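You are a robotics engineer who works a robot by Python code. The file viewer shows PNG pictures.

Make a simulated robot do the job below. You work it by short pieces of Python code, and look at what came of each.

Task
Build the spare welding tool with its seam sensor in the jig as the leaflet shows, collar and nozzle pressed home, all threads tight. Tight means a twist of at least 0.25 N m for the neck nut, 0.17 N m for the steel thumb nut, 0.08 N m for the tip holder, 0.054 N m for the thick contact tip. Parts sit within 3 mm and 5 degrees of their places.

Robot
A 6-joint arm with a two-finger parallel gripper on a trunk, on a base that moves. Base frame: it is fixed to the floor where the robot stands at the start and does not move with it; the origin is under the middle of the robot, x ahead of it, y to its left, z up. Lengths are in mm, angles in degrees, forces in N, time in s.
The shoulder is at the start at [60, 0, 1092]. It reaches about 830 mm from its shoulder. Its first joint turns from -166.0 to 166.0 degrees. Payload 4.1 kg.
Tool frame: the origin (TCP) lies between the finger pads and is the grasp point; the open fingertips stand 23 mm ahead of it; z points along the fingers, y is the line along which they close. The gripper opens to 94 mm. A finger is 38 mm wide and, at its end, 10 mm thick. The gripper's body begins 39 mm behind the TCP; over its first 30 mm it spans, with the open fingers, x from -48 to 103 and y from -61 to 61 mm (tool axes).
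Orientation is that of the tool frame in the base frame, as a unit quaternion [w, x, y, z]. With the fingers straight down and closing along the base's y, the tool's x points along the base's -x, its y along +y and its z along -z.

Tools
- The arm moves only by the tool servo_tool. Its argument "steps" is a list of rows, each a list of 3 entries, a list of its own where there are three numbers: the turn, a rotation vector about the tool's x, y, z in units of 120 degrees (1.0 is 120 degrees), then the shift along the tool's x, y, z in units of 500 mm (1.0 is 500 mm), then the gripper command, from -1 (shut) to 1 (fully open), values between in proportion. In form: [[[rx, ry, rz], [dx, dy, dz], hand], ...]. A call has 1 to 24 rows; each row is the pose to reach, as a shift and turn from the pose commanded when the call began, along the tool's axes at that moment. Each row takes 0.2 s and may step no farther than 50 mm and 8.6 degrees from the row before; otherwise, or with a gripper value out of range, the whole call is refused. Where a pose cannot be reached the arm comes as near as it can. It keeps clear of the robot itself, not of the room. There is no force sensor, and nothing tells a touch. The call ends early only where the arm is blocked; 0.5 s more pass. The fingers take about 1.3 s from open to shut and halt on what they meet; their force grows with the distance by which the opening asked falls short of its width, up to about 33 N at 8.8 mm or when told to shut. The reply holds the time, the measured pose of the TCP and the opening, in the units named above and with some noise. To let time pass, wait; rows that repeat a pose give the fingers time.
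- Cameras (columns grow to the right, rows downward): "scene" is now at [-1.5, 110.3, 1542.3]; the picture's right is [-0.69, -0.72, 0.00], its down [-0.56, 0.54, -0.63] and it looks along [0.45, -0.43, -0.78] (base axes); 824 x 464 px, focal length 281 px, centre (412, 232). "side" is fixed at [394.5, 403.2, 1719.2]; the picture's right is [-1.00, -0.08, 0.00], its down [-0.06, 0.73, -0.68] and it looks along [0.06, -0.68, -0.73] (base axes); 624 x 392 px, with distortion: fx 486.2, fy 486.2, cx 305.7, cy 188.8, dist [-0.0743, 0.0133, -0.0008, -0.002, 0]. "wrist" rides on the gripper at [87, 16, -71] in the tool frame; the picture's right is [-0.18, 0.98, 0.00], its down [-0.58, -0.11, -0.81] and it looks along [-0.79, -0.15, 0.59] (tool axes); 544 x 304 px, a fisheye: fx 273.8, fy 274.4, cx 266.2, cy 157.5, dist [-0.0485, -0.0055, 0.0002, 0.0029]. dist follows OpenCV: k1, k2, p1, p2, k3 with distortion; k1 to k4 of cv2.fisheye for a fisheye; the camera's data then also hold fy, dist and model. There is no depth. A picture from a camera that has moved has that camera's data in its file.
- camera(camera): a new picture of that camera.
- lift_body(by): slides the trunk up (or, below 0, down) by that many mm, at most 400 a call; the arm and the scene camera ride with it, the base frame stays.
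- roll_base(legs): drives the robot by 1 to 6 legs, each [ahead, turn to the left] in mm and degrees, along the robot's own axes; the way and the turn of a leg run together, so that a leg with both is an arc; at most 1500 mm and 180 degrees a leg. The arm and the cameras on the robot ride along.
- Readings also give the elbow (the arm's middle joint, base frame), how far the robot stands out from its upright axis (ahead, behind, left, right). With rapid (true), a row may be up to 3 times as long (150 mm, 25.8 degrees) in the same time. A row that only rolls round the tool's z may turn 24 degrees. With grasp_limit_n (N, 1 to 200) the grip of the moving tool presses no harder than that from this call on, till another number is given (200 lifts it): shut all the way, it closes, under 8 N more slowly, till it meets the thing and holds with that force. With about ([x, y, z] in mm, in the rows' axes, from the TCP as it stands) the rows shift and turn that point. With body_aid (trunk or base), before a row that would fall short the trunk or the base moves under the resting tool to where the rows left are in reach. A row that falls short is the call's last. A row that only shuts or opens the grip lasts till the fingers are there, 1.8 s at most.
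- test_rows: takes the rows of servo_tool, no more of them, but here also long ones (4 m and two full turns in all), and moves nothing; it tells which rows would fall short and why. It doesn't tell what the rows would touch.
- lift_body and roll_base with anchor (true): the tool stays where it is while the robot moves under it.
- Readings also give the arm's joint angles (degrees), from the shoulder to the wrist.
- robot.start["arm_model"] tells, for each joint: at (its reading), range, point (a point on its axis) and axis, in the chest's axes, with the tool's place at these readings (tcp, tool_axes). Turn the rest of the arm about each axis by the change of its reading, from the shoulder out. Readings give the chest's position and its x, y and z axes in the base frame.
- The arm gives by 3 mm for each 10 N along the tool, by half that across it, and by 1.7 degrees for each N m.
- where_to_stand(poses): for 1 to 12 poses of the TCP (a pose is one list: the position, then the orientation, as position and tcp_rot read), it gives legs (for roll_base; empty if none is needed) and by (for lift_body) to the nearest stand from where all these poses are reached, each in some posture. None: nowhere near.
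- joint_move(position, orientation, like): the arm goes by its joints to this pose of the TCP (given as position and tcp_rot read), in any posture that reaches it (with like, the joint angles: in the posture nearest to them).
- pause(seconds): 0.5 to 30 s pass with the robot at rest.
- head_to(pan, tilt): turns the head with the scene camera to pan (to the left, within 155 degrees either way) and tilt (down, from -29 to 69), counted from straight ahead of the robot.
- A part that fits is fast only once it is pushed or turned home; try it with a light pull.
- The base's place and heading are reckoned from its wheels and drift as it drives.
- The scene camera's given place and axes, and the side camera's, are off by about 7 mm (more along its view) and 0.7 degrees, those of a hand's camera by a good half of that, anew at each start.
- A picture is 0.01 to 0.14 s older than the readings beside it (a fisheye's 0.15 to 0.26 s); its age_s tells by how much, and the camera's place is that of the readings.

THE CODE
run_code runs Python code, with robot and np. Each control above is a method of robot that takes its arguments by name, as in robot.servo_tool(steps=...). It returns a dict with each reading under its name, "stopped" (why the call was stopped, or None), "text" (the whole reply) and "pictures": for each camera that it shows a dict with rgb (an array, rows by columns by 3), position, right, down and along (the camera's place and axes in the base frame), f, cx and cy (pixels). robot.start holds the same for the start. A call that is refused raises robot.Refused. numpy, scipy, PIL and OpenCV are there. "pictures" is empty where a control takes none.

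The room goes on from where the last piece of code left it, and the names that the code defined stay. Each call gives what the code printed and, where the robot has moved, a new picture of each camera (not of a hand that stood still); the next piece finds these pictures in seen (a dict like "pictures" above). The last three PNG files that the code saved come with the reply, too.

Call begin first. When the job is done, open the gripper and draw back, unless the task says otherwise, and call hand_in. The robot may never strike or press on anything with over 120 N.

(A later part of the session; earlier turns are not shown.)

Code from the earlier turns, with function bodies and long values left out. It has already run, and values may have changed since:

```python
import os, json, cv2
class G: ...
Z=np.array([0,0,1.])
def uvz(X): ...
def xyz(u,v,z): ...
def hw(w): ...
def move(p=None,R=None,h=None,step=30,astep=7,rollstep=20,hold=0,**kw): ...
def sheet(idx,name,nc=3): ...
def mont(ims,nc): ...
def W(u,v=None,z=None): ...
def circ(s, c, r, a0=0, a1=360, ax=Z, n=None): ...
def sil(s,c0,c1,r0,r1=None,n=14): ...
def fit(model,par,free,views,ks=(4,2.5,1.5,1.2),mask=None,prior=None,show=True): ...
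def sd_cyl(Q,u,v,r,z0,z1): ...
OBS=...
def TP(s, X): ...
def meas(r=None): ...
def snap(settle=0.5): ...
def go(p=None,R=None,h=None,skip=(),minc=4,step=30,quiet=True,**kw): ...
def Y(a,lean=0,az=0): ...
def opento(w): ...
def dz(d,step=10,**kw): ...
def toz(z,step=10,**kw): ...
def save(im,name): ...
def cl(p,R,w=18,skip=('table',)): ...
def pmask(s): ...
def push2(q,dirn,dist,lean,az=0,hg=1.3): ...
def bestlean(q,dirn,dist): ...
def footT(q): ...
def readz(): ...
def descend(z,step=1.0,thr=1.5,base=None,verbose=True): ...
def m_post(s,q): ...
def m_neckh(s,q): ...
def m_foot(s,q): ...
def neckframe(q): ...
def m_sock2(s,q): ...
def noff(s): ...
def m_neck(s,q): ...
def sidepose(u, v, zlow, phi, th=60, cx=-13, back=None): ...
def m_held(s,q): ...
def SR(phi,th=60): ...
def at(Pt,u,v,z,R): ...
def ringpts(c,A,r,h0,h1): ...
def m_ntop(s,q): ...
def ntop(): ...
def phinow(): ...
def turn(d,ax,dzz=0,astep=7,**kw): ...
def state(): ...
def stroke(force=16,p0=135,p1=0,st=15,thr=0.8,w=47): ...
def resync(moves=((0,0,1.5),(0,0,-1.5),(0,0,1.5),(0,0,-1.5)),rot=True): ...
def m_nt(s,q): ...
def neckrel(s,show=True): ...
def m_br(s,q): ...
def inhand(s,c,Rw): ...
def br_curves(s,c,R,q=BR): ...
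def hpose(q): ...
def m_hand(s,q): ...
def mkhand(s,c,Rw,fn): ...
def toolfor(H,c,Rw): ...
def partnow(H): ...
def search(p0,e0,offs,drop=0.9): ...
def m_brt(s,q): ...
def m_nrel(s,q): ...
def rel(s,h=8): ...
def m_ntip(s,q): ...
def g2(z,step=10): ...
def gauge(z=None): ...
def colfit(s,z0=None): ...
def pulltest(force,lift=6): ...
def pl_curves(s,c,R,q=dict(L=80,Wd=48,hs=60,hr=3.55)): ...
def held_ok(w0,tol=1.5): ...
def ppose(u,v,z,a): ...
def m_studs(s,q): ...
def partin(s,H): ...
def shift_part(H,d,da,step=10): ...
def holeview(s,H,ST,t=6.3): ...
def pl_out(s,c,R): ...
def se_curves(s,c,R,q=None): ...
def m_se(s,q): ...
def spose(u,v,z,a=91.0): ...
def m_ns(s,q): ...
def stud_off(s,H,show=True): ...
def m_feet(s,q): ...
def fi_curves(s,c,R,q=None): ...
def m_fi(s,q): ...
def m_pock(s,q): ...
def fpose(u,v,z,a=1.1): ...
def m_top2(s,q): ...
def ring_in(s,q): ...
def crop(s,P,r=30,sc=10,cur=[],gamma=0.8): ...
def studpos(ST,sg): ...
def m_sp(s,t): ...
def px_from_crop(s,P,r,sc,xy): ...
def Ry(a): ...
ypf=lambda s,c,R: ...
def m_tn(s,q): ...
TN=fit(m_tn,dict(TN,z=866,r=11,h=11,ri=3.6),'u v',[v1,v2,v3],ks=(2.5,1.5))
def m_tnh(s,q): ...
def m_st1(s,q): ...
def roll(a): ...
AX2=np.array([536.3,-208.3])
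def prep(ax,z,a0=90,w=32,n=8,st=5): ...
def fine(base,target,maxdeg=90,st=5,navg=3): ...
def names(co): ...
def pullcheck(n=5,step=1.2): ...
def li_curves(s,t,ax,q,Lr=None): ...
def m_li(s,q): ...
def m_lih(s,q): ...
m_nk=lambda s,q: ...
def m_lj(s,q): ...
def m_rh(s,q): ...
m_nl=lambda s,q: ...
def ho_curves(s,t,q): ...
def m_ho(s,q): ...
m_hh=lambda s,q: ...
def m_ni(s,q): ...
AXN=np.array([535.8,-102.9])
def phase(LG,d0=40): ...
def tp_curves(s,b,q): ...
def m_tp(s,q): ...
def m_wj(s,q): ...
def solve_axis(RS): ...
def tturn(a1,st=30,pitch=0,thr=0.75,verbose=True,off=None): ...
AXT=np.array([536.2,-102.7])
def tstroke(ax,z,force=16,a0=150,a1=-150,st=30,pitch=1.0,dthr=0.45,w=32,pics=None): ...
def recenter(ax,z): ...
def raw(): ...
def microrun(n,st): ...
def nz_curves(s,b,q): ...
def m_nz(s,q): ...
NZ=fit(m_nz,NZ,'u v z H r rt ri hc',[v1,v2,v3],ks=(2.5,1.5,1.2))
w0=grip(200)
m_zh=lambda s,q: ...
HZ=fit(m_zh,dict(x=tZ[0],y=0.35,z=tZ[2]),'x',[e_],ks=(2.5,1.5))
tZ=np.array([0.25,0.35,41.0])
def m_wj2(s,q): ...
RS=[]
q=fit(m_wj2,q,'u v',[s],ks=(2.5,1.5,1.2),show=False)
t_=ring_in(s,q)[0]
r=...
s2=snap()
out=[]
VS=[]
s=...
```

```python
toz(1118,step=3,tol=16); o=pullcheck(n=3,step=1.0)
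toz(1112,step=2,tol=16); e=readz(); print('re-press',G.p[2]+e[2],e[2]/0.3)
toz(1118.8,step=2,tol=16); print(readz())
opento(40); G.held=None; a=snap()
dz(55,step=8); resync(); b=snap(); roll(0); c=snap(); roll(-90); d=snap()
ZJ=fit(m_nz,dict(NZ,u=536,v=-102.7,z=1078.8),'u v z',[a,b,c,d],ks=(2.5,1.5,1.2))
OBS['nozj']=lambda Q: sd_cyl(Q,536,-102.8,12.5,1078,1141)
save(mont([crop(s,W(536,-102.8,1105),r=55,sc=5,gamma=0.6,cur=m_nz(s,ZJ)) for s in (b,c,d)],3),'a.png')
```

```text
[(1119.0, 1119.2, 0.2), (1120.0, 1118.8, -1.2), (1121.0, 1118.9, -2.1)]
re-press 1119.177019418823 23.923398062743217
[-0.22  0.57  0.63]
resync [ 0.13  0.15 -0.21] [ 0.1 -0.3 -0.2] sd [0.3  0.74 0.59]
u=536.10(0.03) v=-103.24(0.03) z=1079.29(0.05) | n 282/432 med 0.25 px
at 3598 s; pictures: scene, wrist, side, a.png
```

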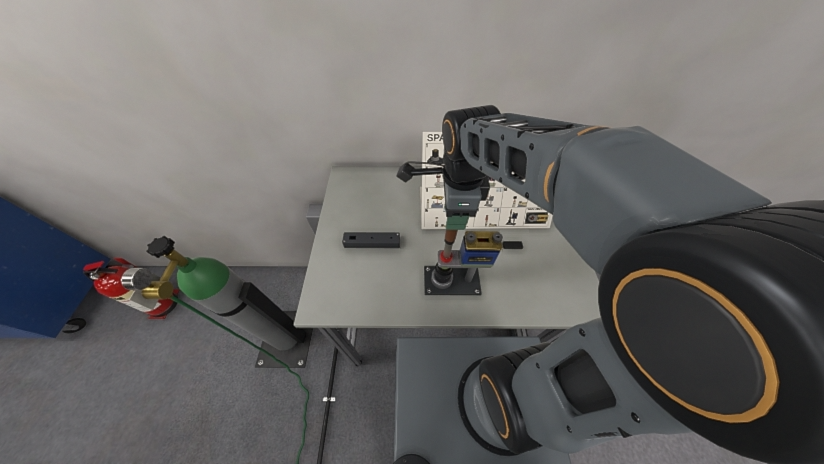

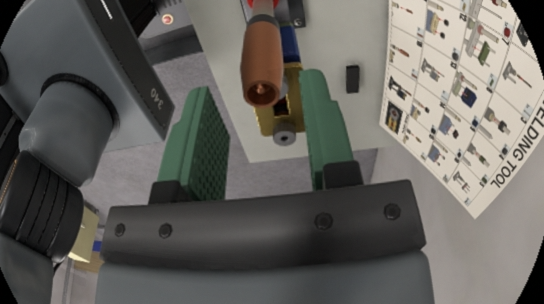

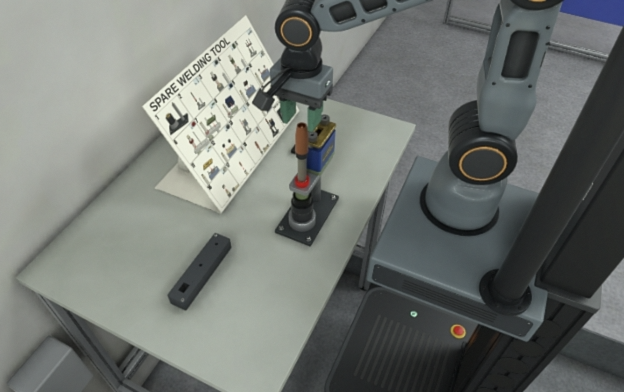

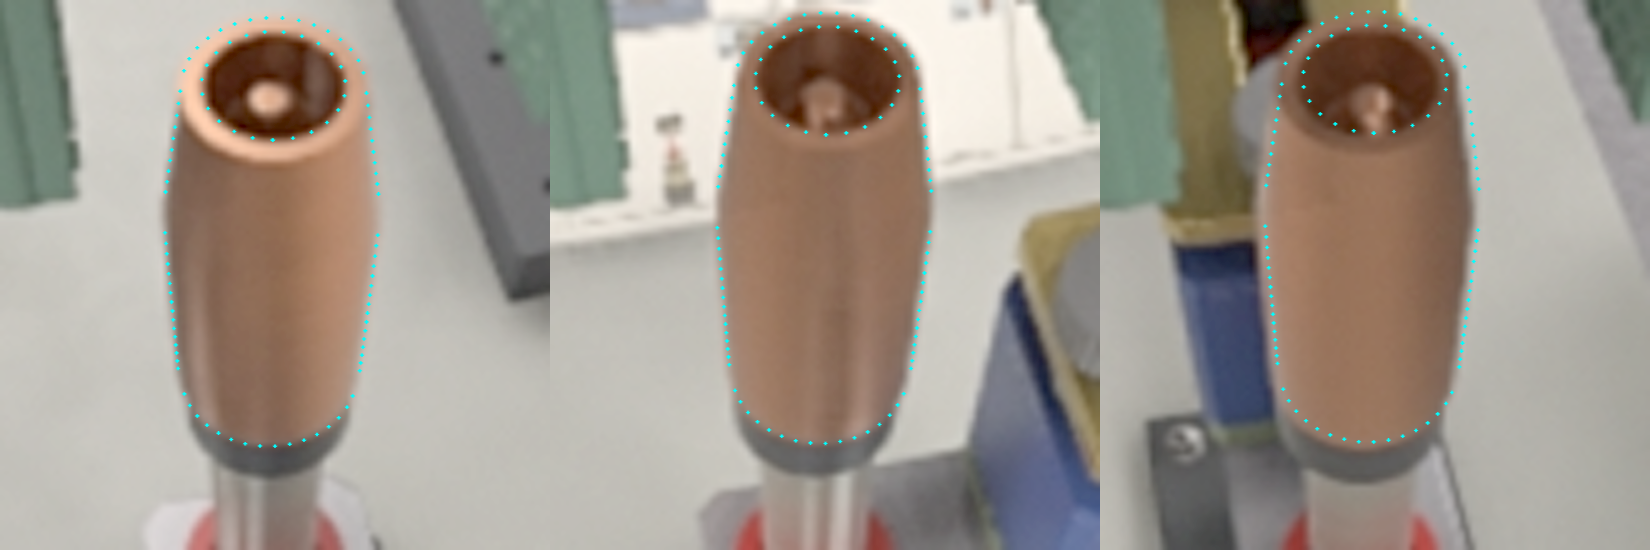

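```python
sheet([1,2,3,4,5,6,7,18,19],'c.png')
go(xyz(536,-102.8,1195),Y(-90),h=1)
go(xyz(530,-10,1195),Y(-90))
go(xyz(530,-10,1120),Y(-90,36,-90))
FV=[]
for z in (1095,1040,985,935):
    go(xyz(530,-30,z),Y(-90,36,-90)); FV.append(snap())
save(mont([crop(s,W(536,-102.8,s['position'][2]),r=75,sc=3.1,gamma=0.7) for s in FV],4),'a.png')
```

```text
at 3607 s; pictures: scene, wrist, side, c.png, a.png
```

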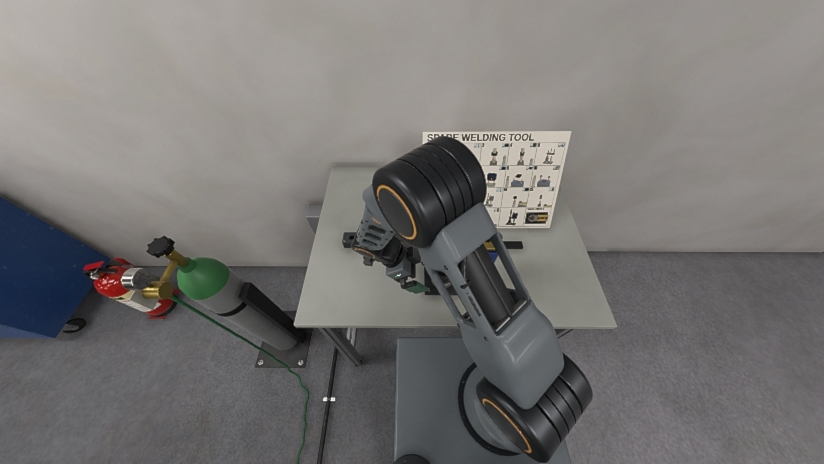

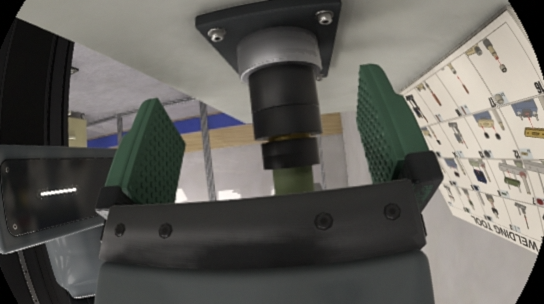

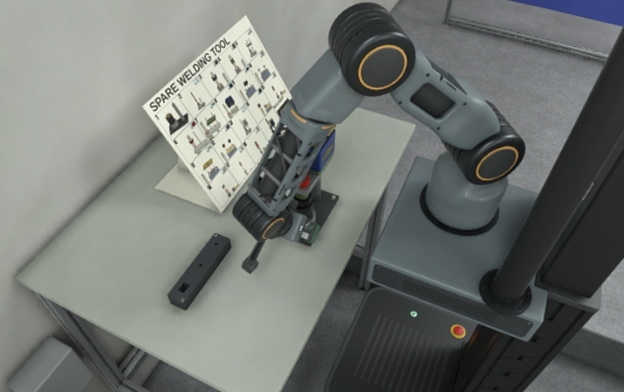

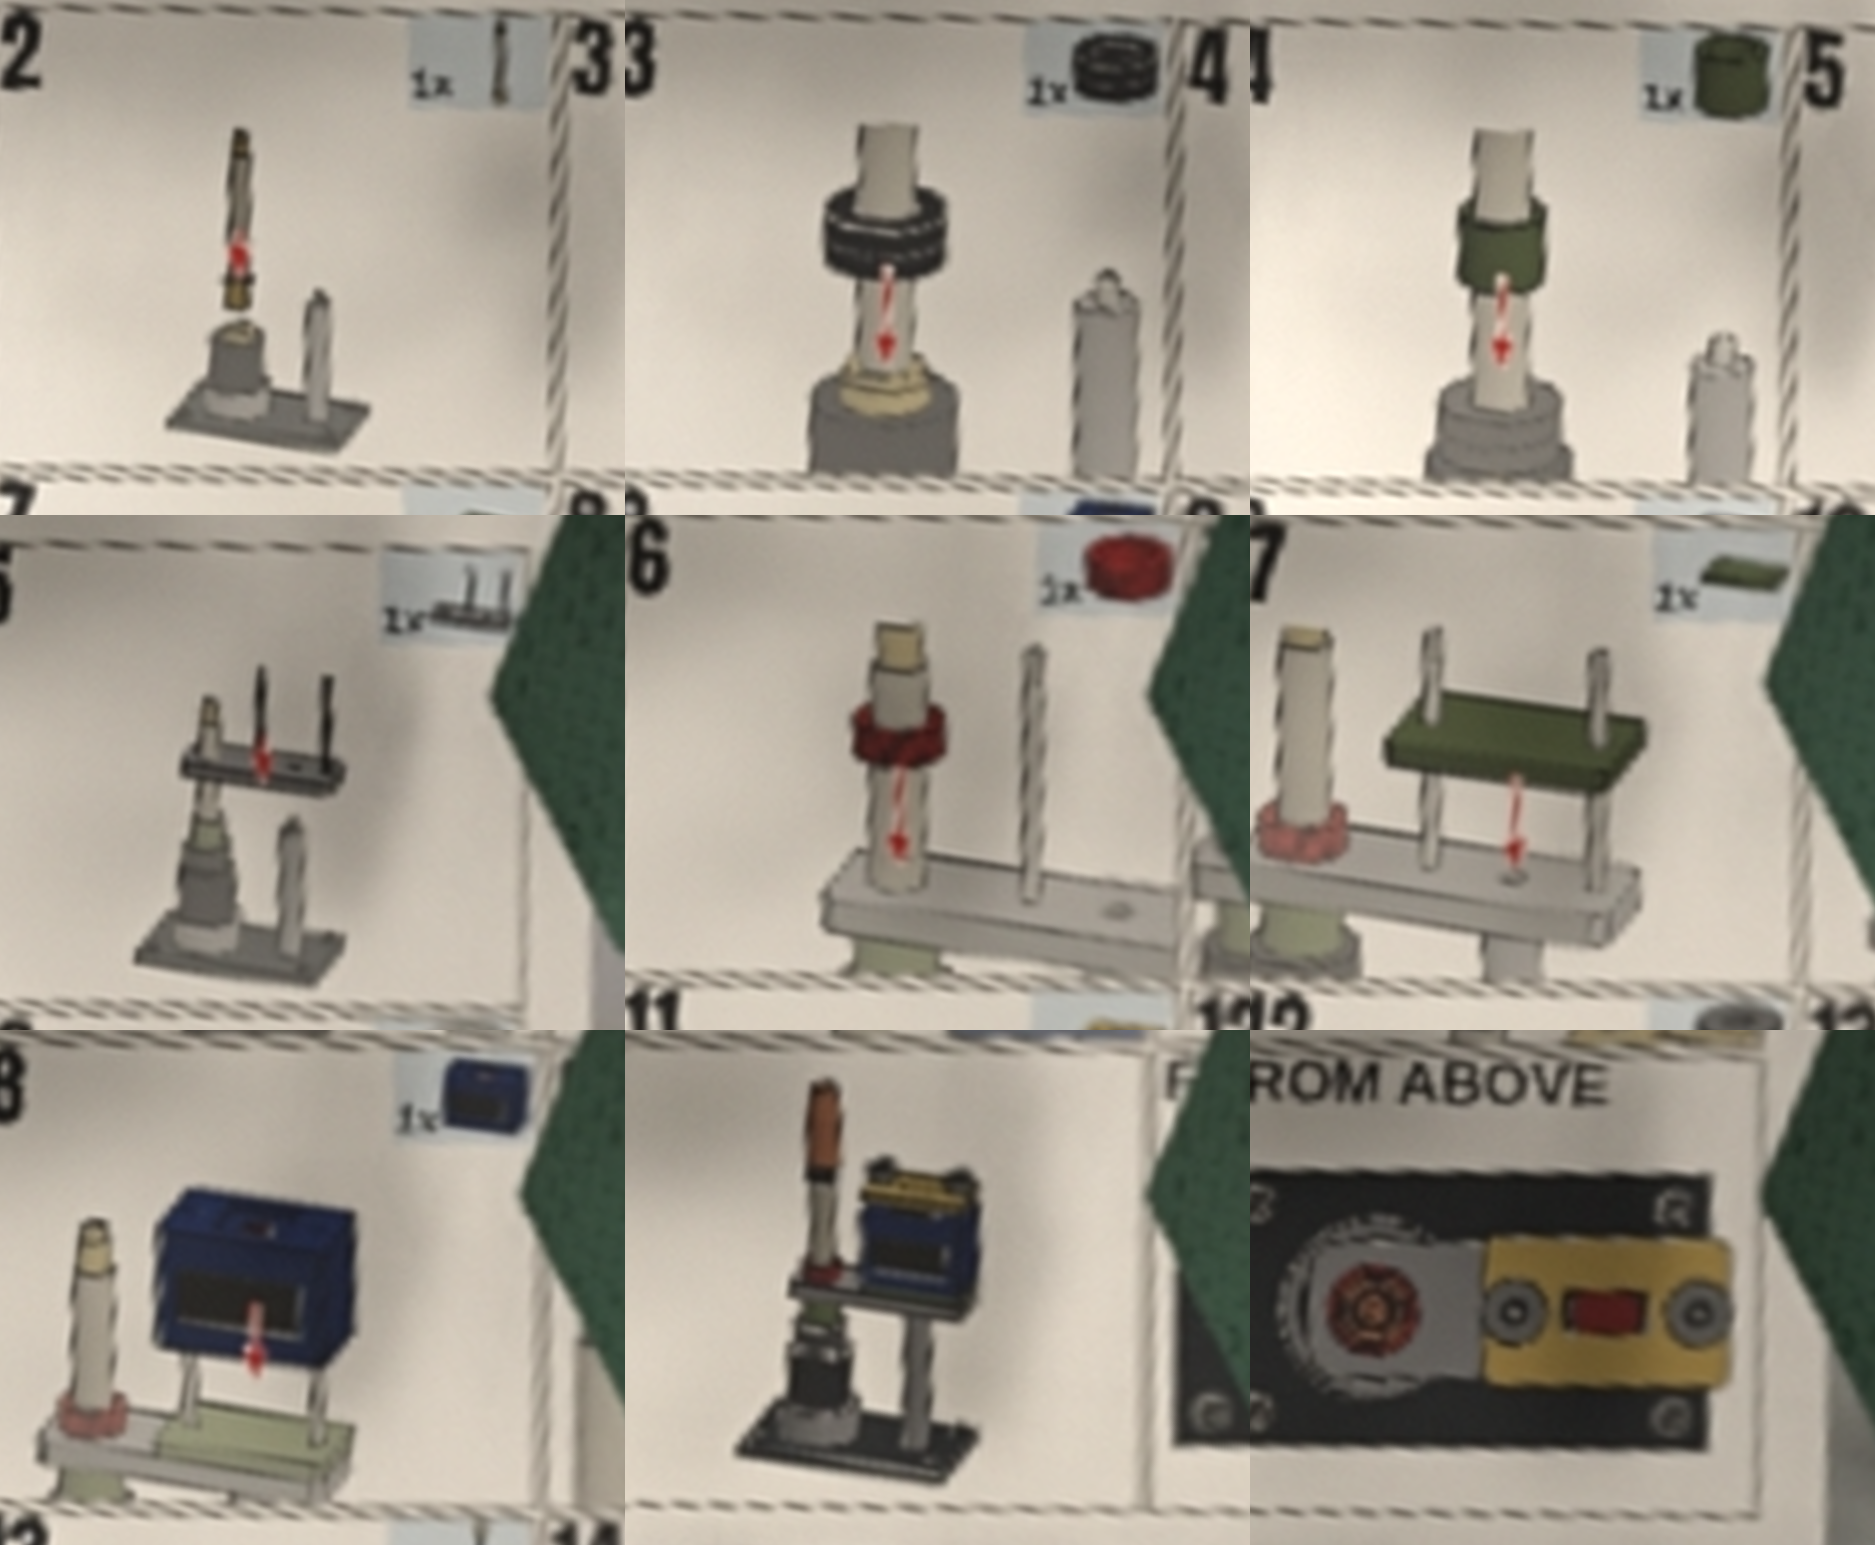

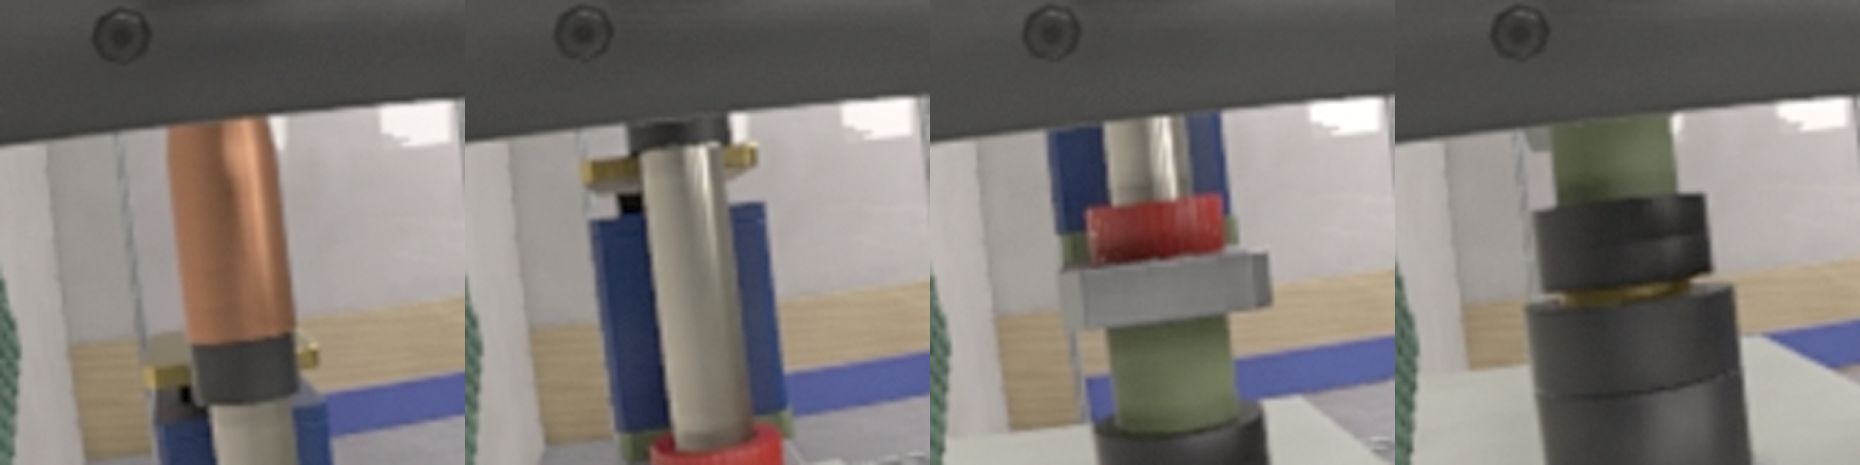

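```python
go(xyz(530,-10,1120),Y(-90,36,-90)); go(xyz(530,-10,1200),Y(-90)); go(xyz(530,-10,1200),Y(0)); go(xyz(530,-320,1200),Y(90))
go(xyz(530,-320,1120),Y(90,36,90))
FV2=[]
for z in (1068,1050,985,968):
    go(xyz(520,-295,z),Y(90,36,90)); FV2.append(snap())
print([uvz(s['position']).round(0) for s in FV2])
save(mont([crop(s,W(536,-200,s['position'][2]-12),r=60,sc=7,gamma=0.7) for s in FV2],2),'a.png')
```

```text
[array([ 500., -411., 1075.]), array([ 500., -412., 1057.]), array([ 501., -410.,  992.]), array([ 501., -410.,  974.])]
at 3622 s; pictures: scene, wrist, side, a.png
```

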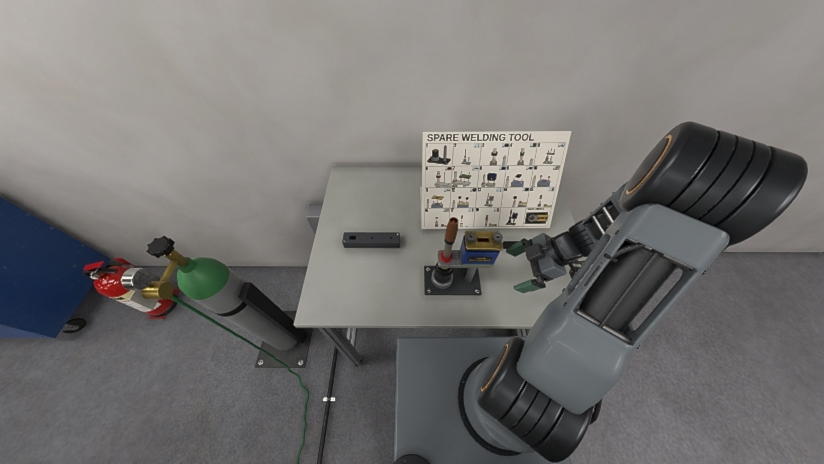

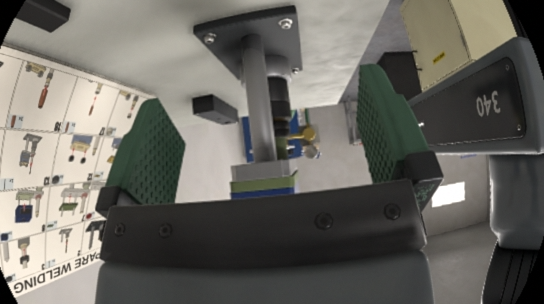

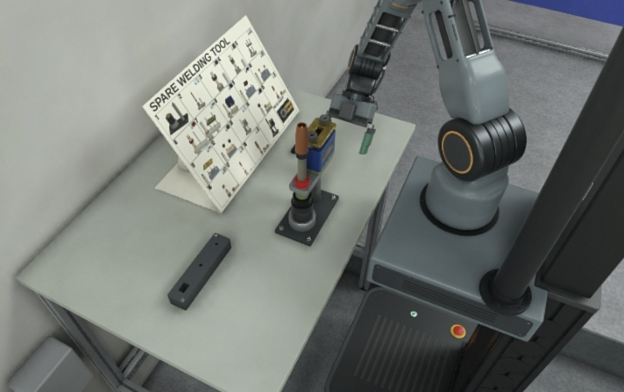

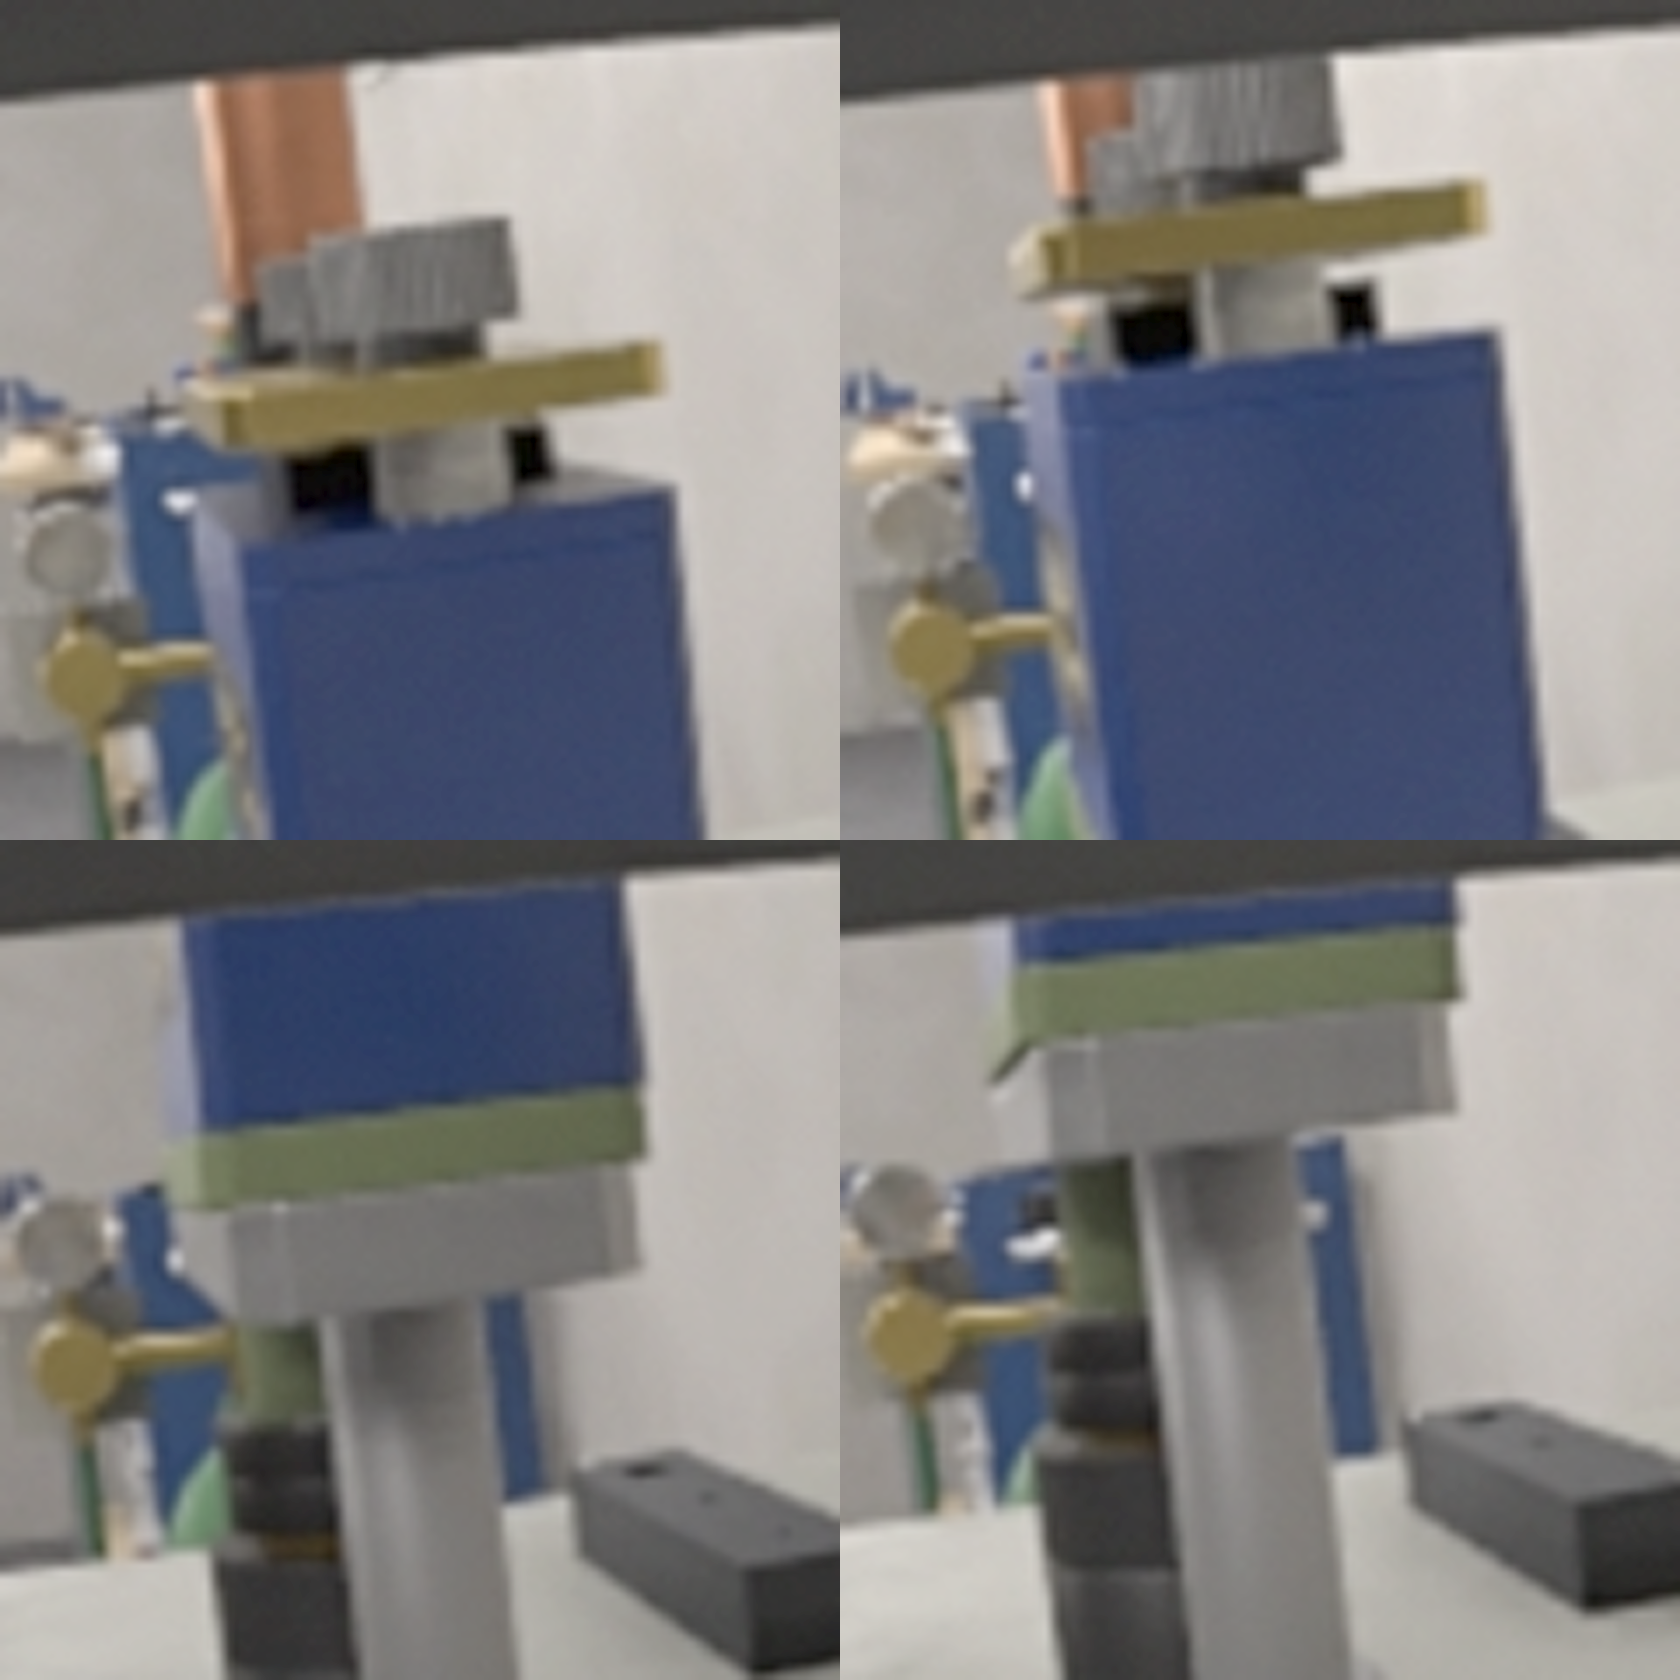

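```python
go(xyz(530,-320,1120),Y(90,36,90)); go(xyz(530,-320,1150),Y(90),h=hw(32))
print([cl(xyz(*AX2,1095),Y(a_),32,skip=('table','yel','stud2','stack','filt','tnj2'))[0] for a_ in (125,110,90,70,55)])
sk=('yel','stud2','stack','filt','tnj2')
go(xyz(*AX2,1150),Y(90)); go(xyz(*AX2,1118),Y(90)); resync(); go(R=Y(125),skip=sk)
go(xyz(*AX2,1095.2),Y(125),skip=sk,step=6); s=snap(); q=fit(m_tn,dict(TN,u=AX2[0],v=AX2[1],z=1083.2),'u v',[s],ks=(2.5,1.5)); print(ring_in(s,q)[0])
O1=microrun(7,1.5)
move(h=-1,quiet=True,grasp_limit_n=200); O2=[raw()]+microrun(32,1.5)
opento(32); O3=[raw()]+microrun(6,1.5)
A2=np.array(O2)[1:,1:3].mean(1); A0=np.r_[np.array(O1)[1:,1:3].mean(1),np.array(O3)[1:,1:3].mean(1)]
print('free',A0.round(2)); print('Nm',((A2-A0.mean())/1.7).round(2).tolist()); print('w',np.array(O2)[1:,4].tolist())
print('mean Nm',(A2.mean()-A0.mean())/1.7,'peaks',(np.sort(A2)[-6:].mean()-A0.mean())/1.7)
```

```text
[(20.3, 'tnj1', 'hand'), (26.4, 'tnj1', 'hand'), (33.0, 'tnj1', 'hand'), (26.3, 'tnj1', 'hand'), (20.3, 'tnj1', 'hand')]
resync [-0.29 -0.35 -0.51] [-0.08 -0.1   0.05] sd [0.21 0.23 0.46]
u=536.35(0.05) v=-208.07(0.04) | n 70/73 med 0.22 px
[ 0.05 -0.14 12.62]
free [ 0.17  0.1   0.15  0.17  0.09  0.15 -0.12 -0.08 -0.12  0.18  0.14  0.09]
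Nm [0.12, 0.02, 0.19, 0.16, 0.15, 0.24, 0.29, 0.32, 0.37, 0.34, 0.38, 0.35, 0.34, 0.27, 0.15, 0.14, 0.12, 0.25, 0.09, 0.15, 0.07, 0.17, 0.1, 0.3, 0.2, 0.25, 0.27, 0.37, 0.34, 0.35, 0.35, 0.21]
w [20.6, 20.6, 20.5, 20.5, 20.5, 20.5, 20.6, 20.6, 20.9, 20.9, 21.0, 21.0, 21.0, 21.0, 21.0, 21.0, 21.0, 20.7, 20.7, 20.6, 20.3, 20.3, 20.5, 20.5, 20.5, 20.5, 20.2, 20.2, 20.4, 20.4, 20.5, 20.8]
mean Nm 0.2312988529653152 peaks 0.36141896405042395
at 3680 s; pictures: scene, wrist, side
```

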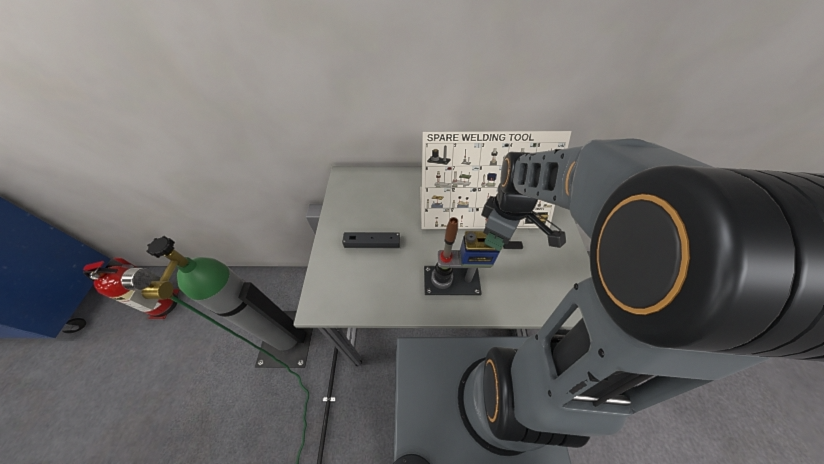

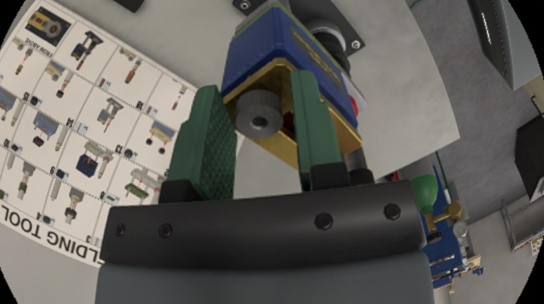

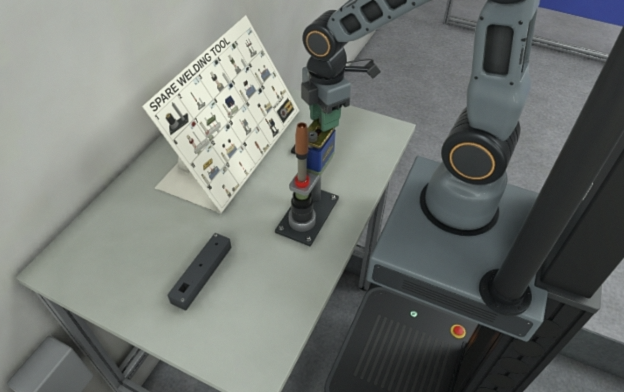

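```python
dz(35,step=8); go(xyz(*AX2,1165),Y(90))
go(xyz(520,-300,1190),Y(90),h=1); f1=snap()
go(xyz(470,-400,1170),Y(90)); f2=snap()
print(G.last['width'],uvz(meas()[0]),cl(G.p,G.R,94,skip=()))
sc_=robot.camera(camera='scene')['pictures']['scene']['rgb']; sd_=robot.camera(camera='side')['pictures']['side']['rgb']
im1=cv2.resize(sc_[195:315,400:540],None,fx=6,fy=6,interpolation=cv2.INTER_CUBIC); im2=cv2.resize(sd_[105:250,255:365],None,fx=5,fy=5,interpolation=cv2.INTER_CUBIC)
save(mont([im1,im2],2),'a.png')
```

```text
94.0 [ 470.92 -400.54 1170.15] [(174.0, 'tnj2', 'hand'), (181.1, 'yel', 'hand'), (183.9, 'stud2', 'hand')]
at 3686 s; pictures: scene, wrist, side, a.png
```

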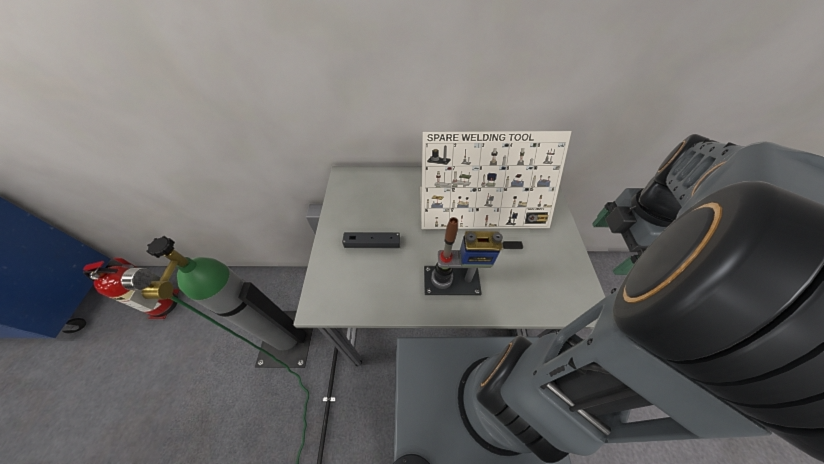

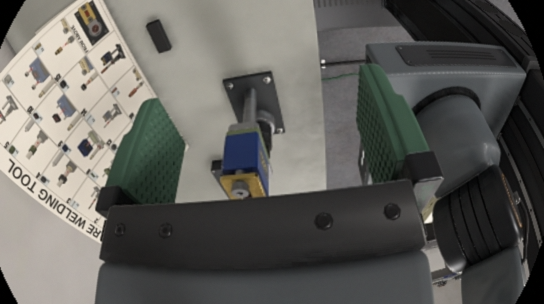

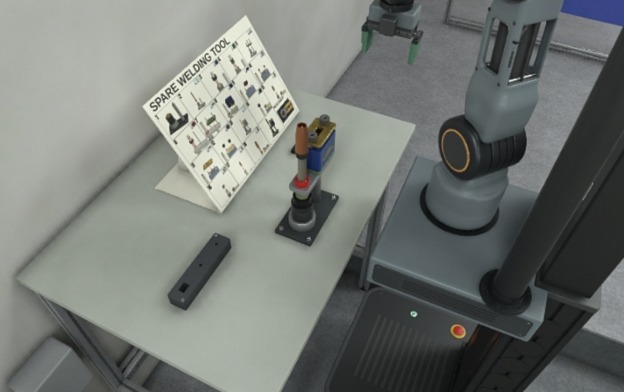

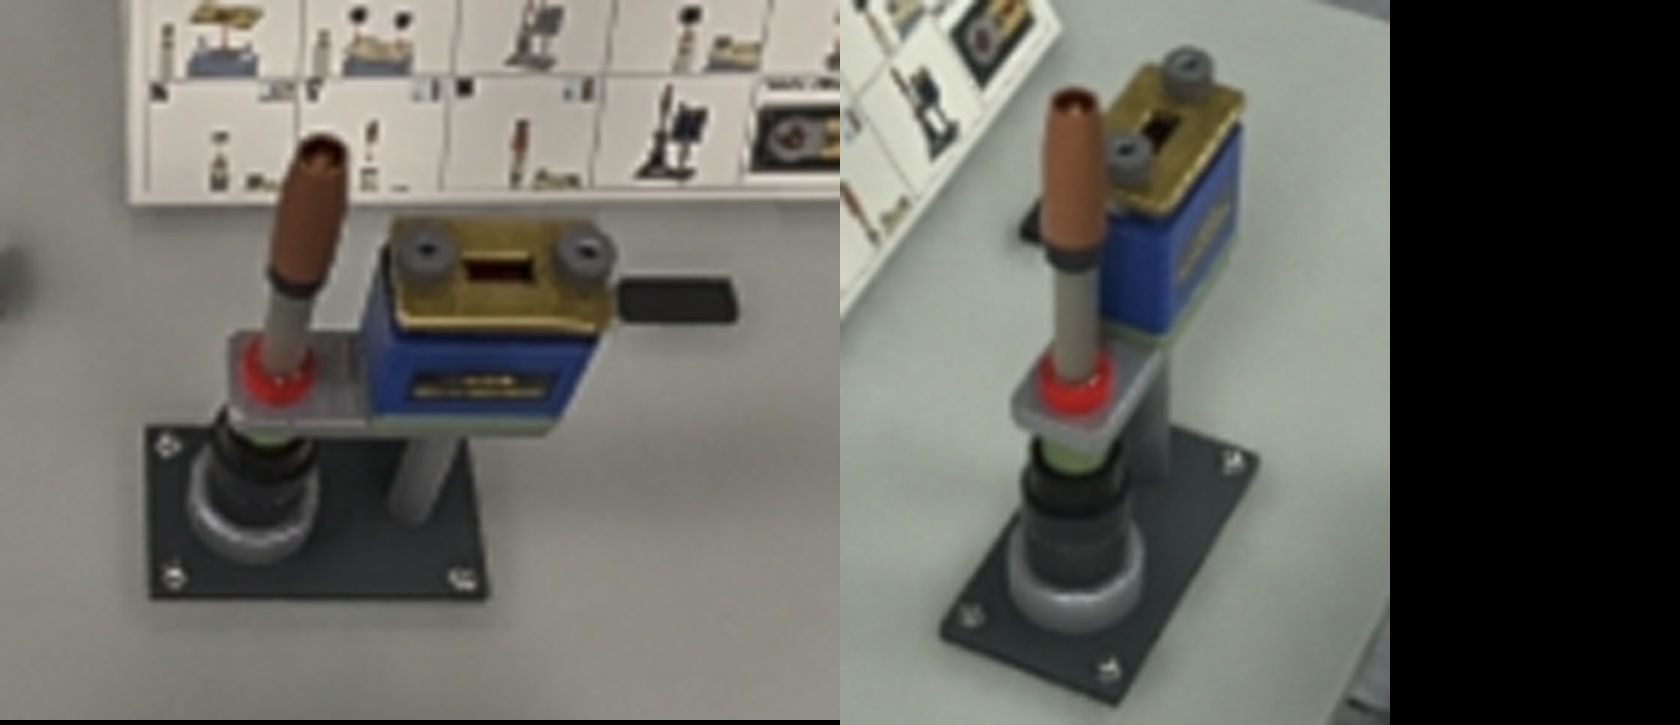

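Request:
hand_in()

```text
Handed in.
```

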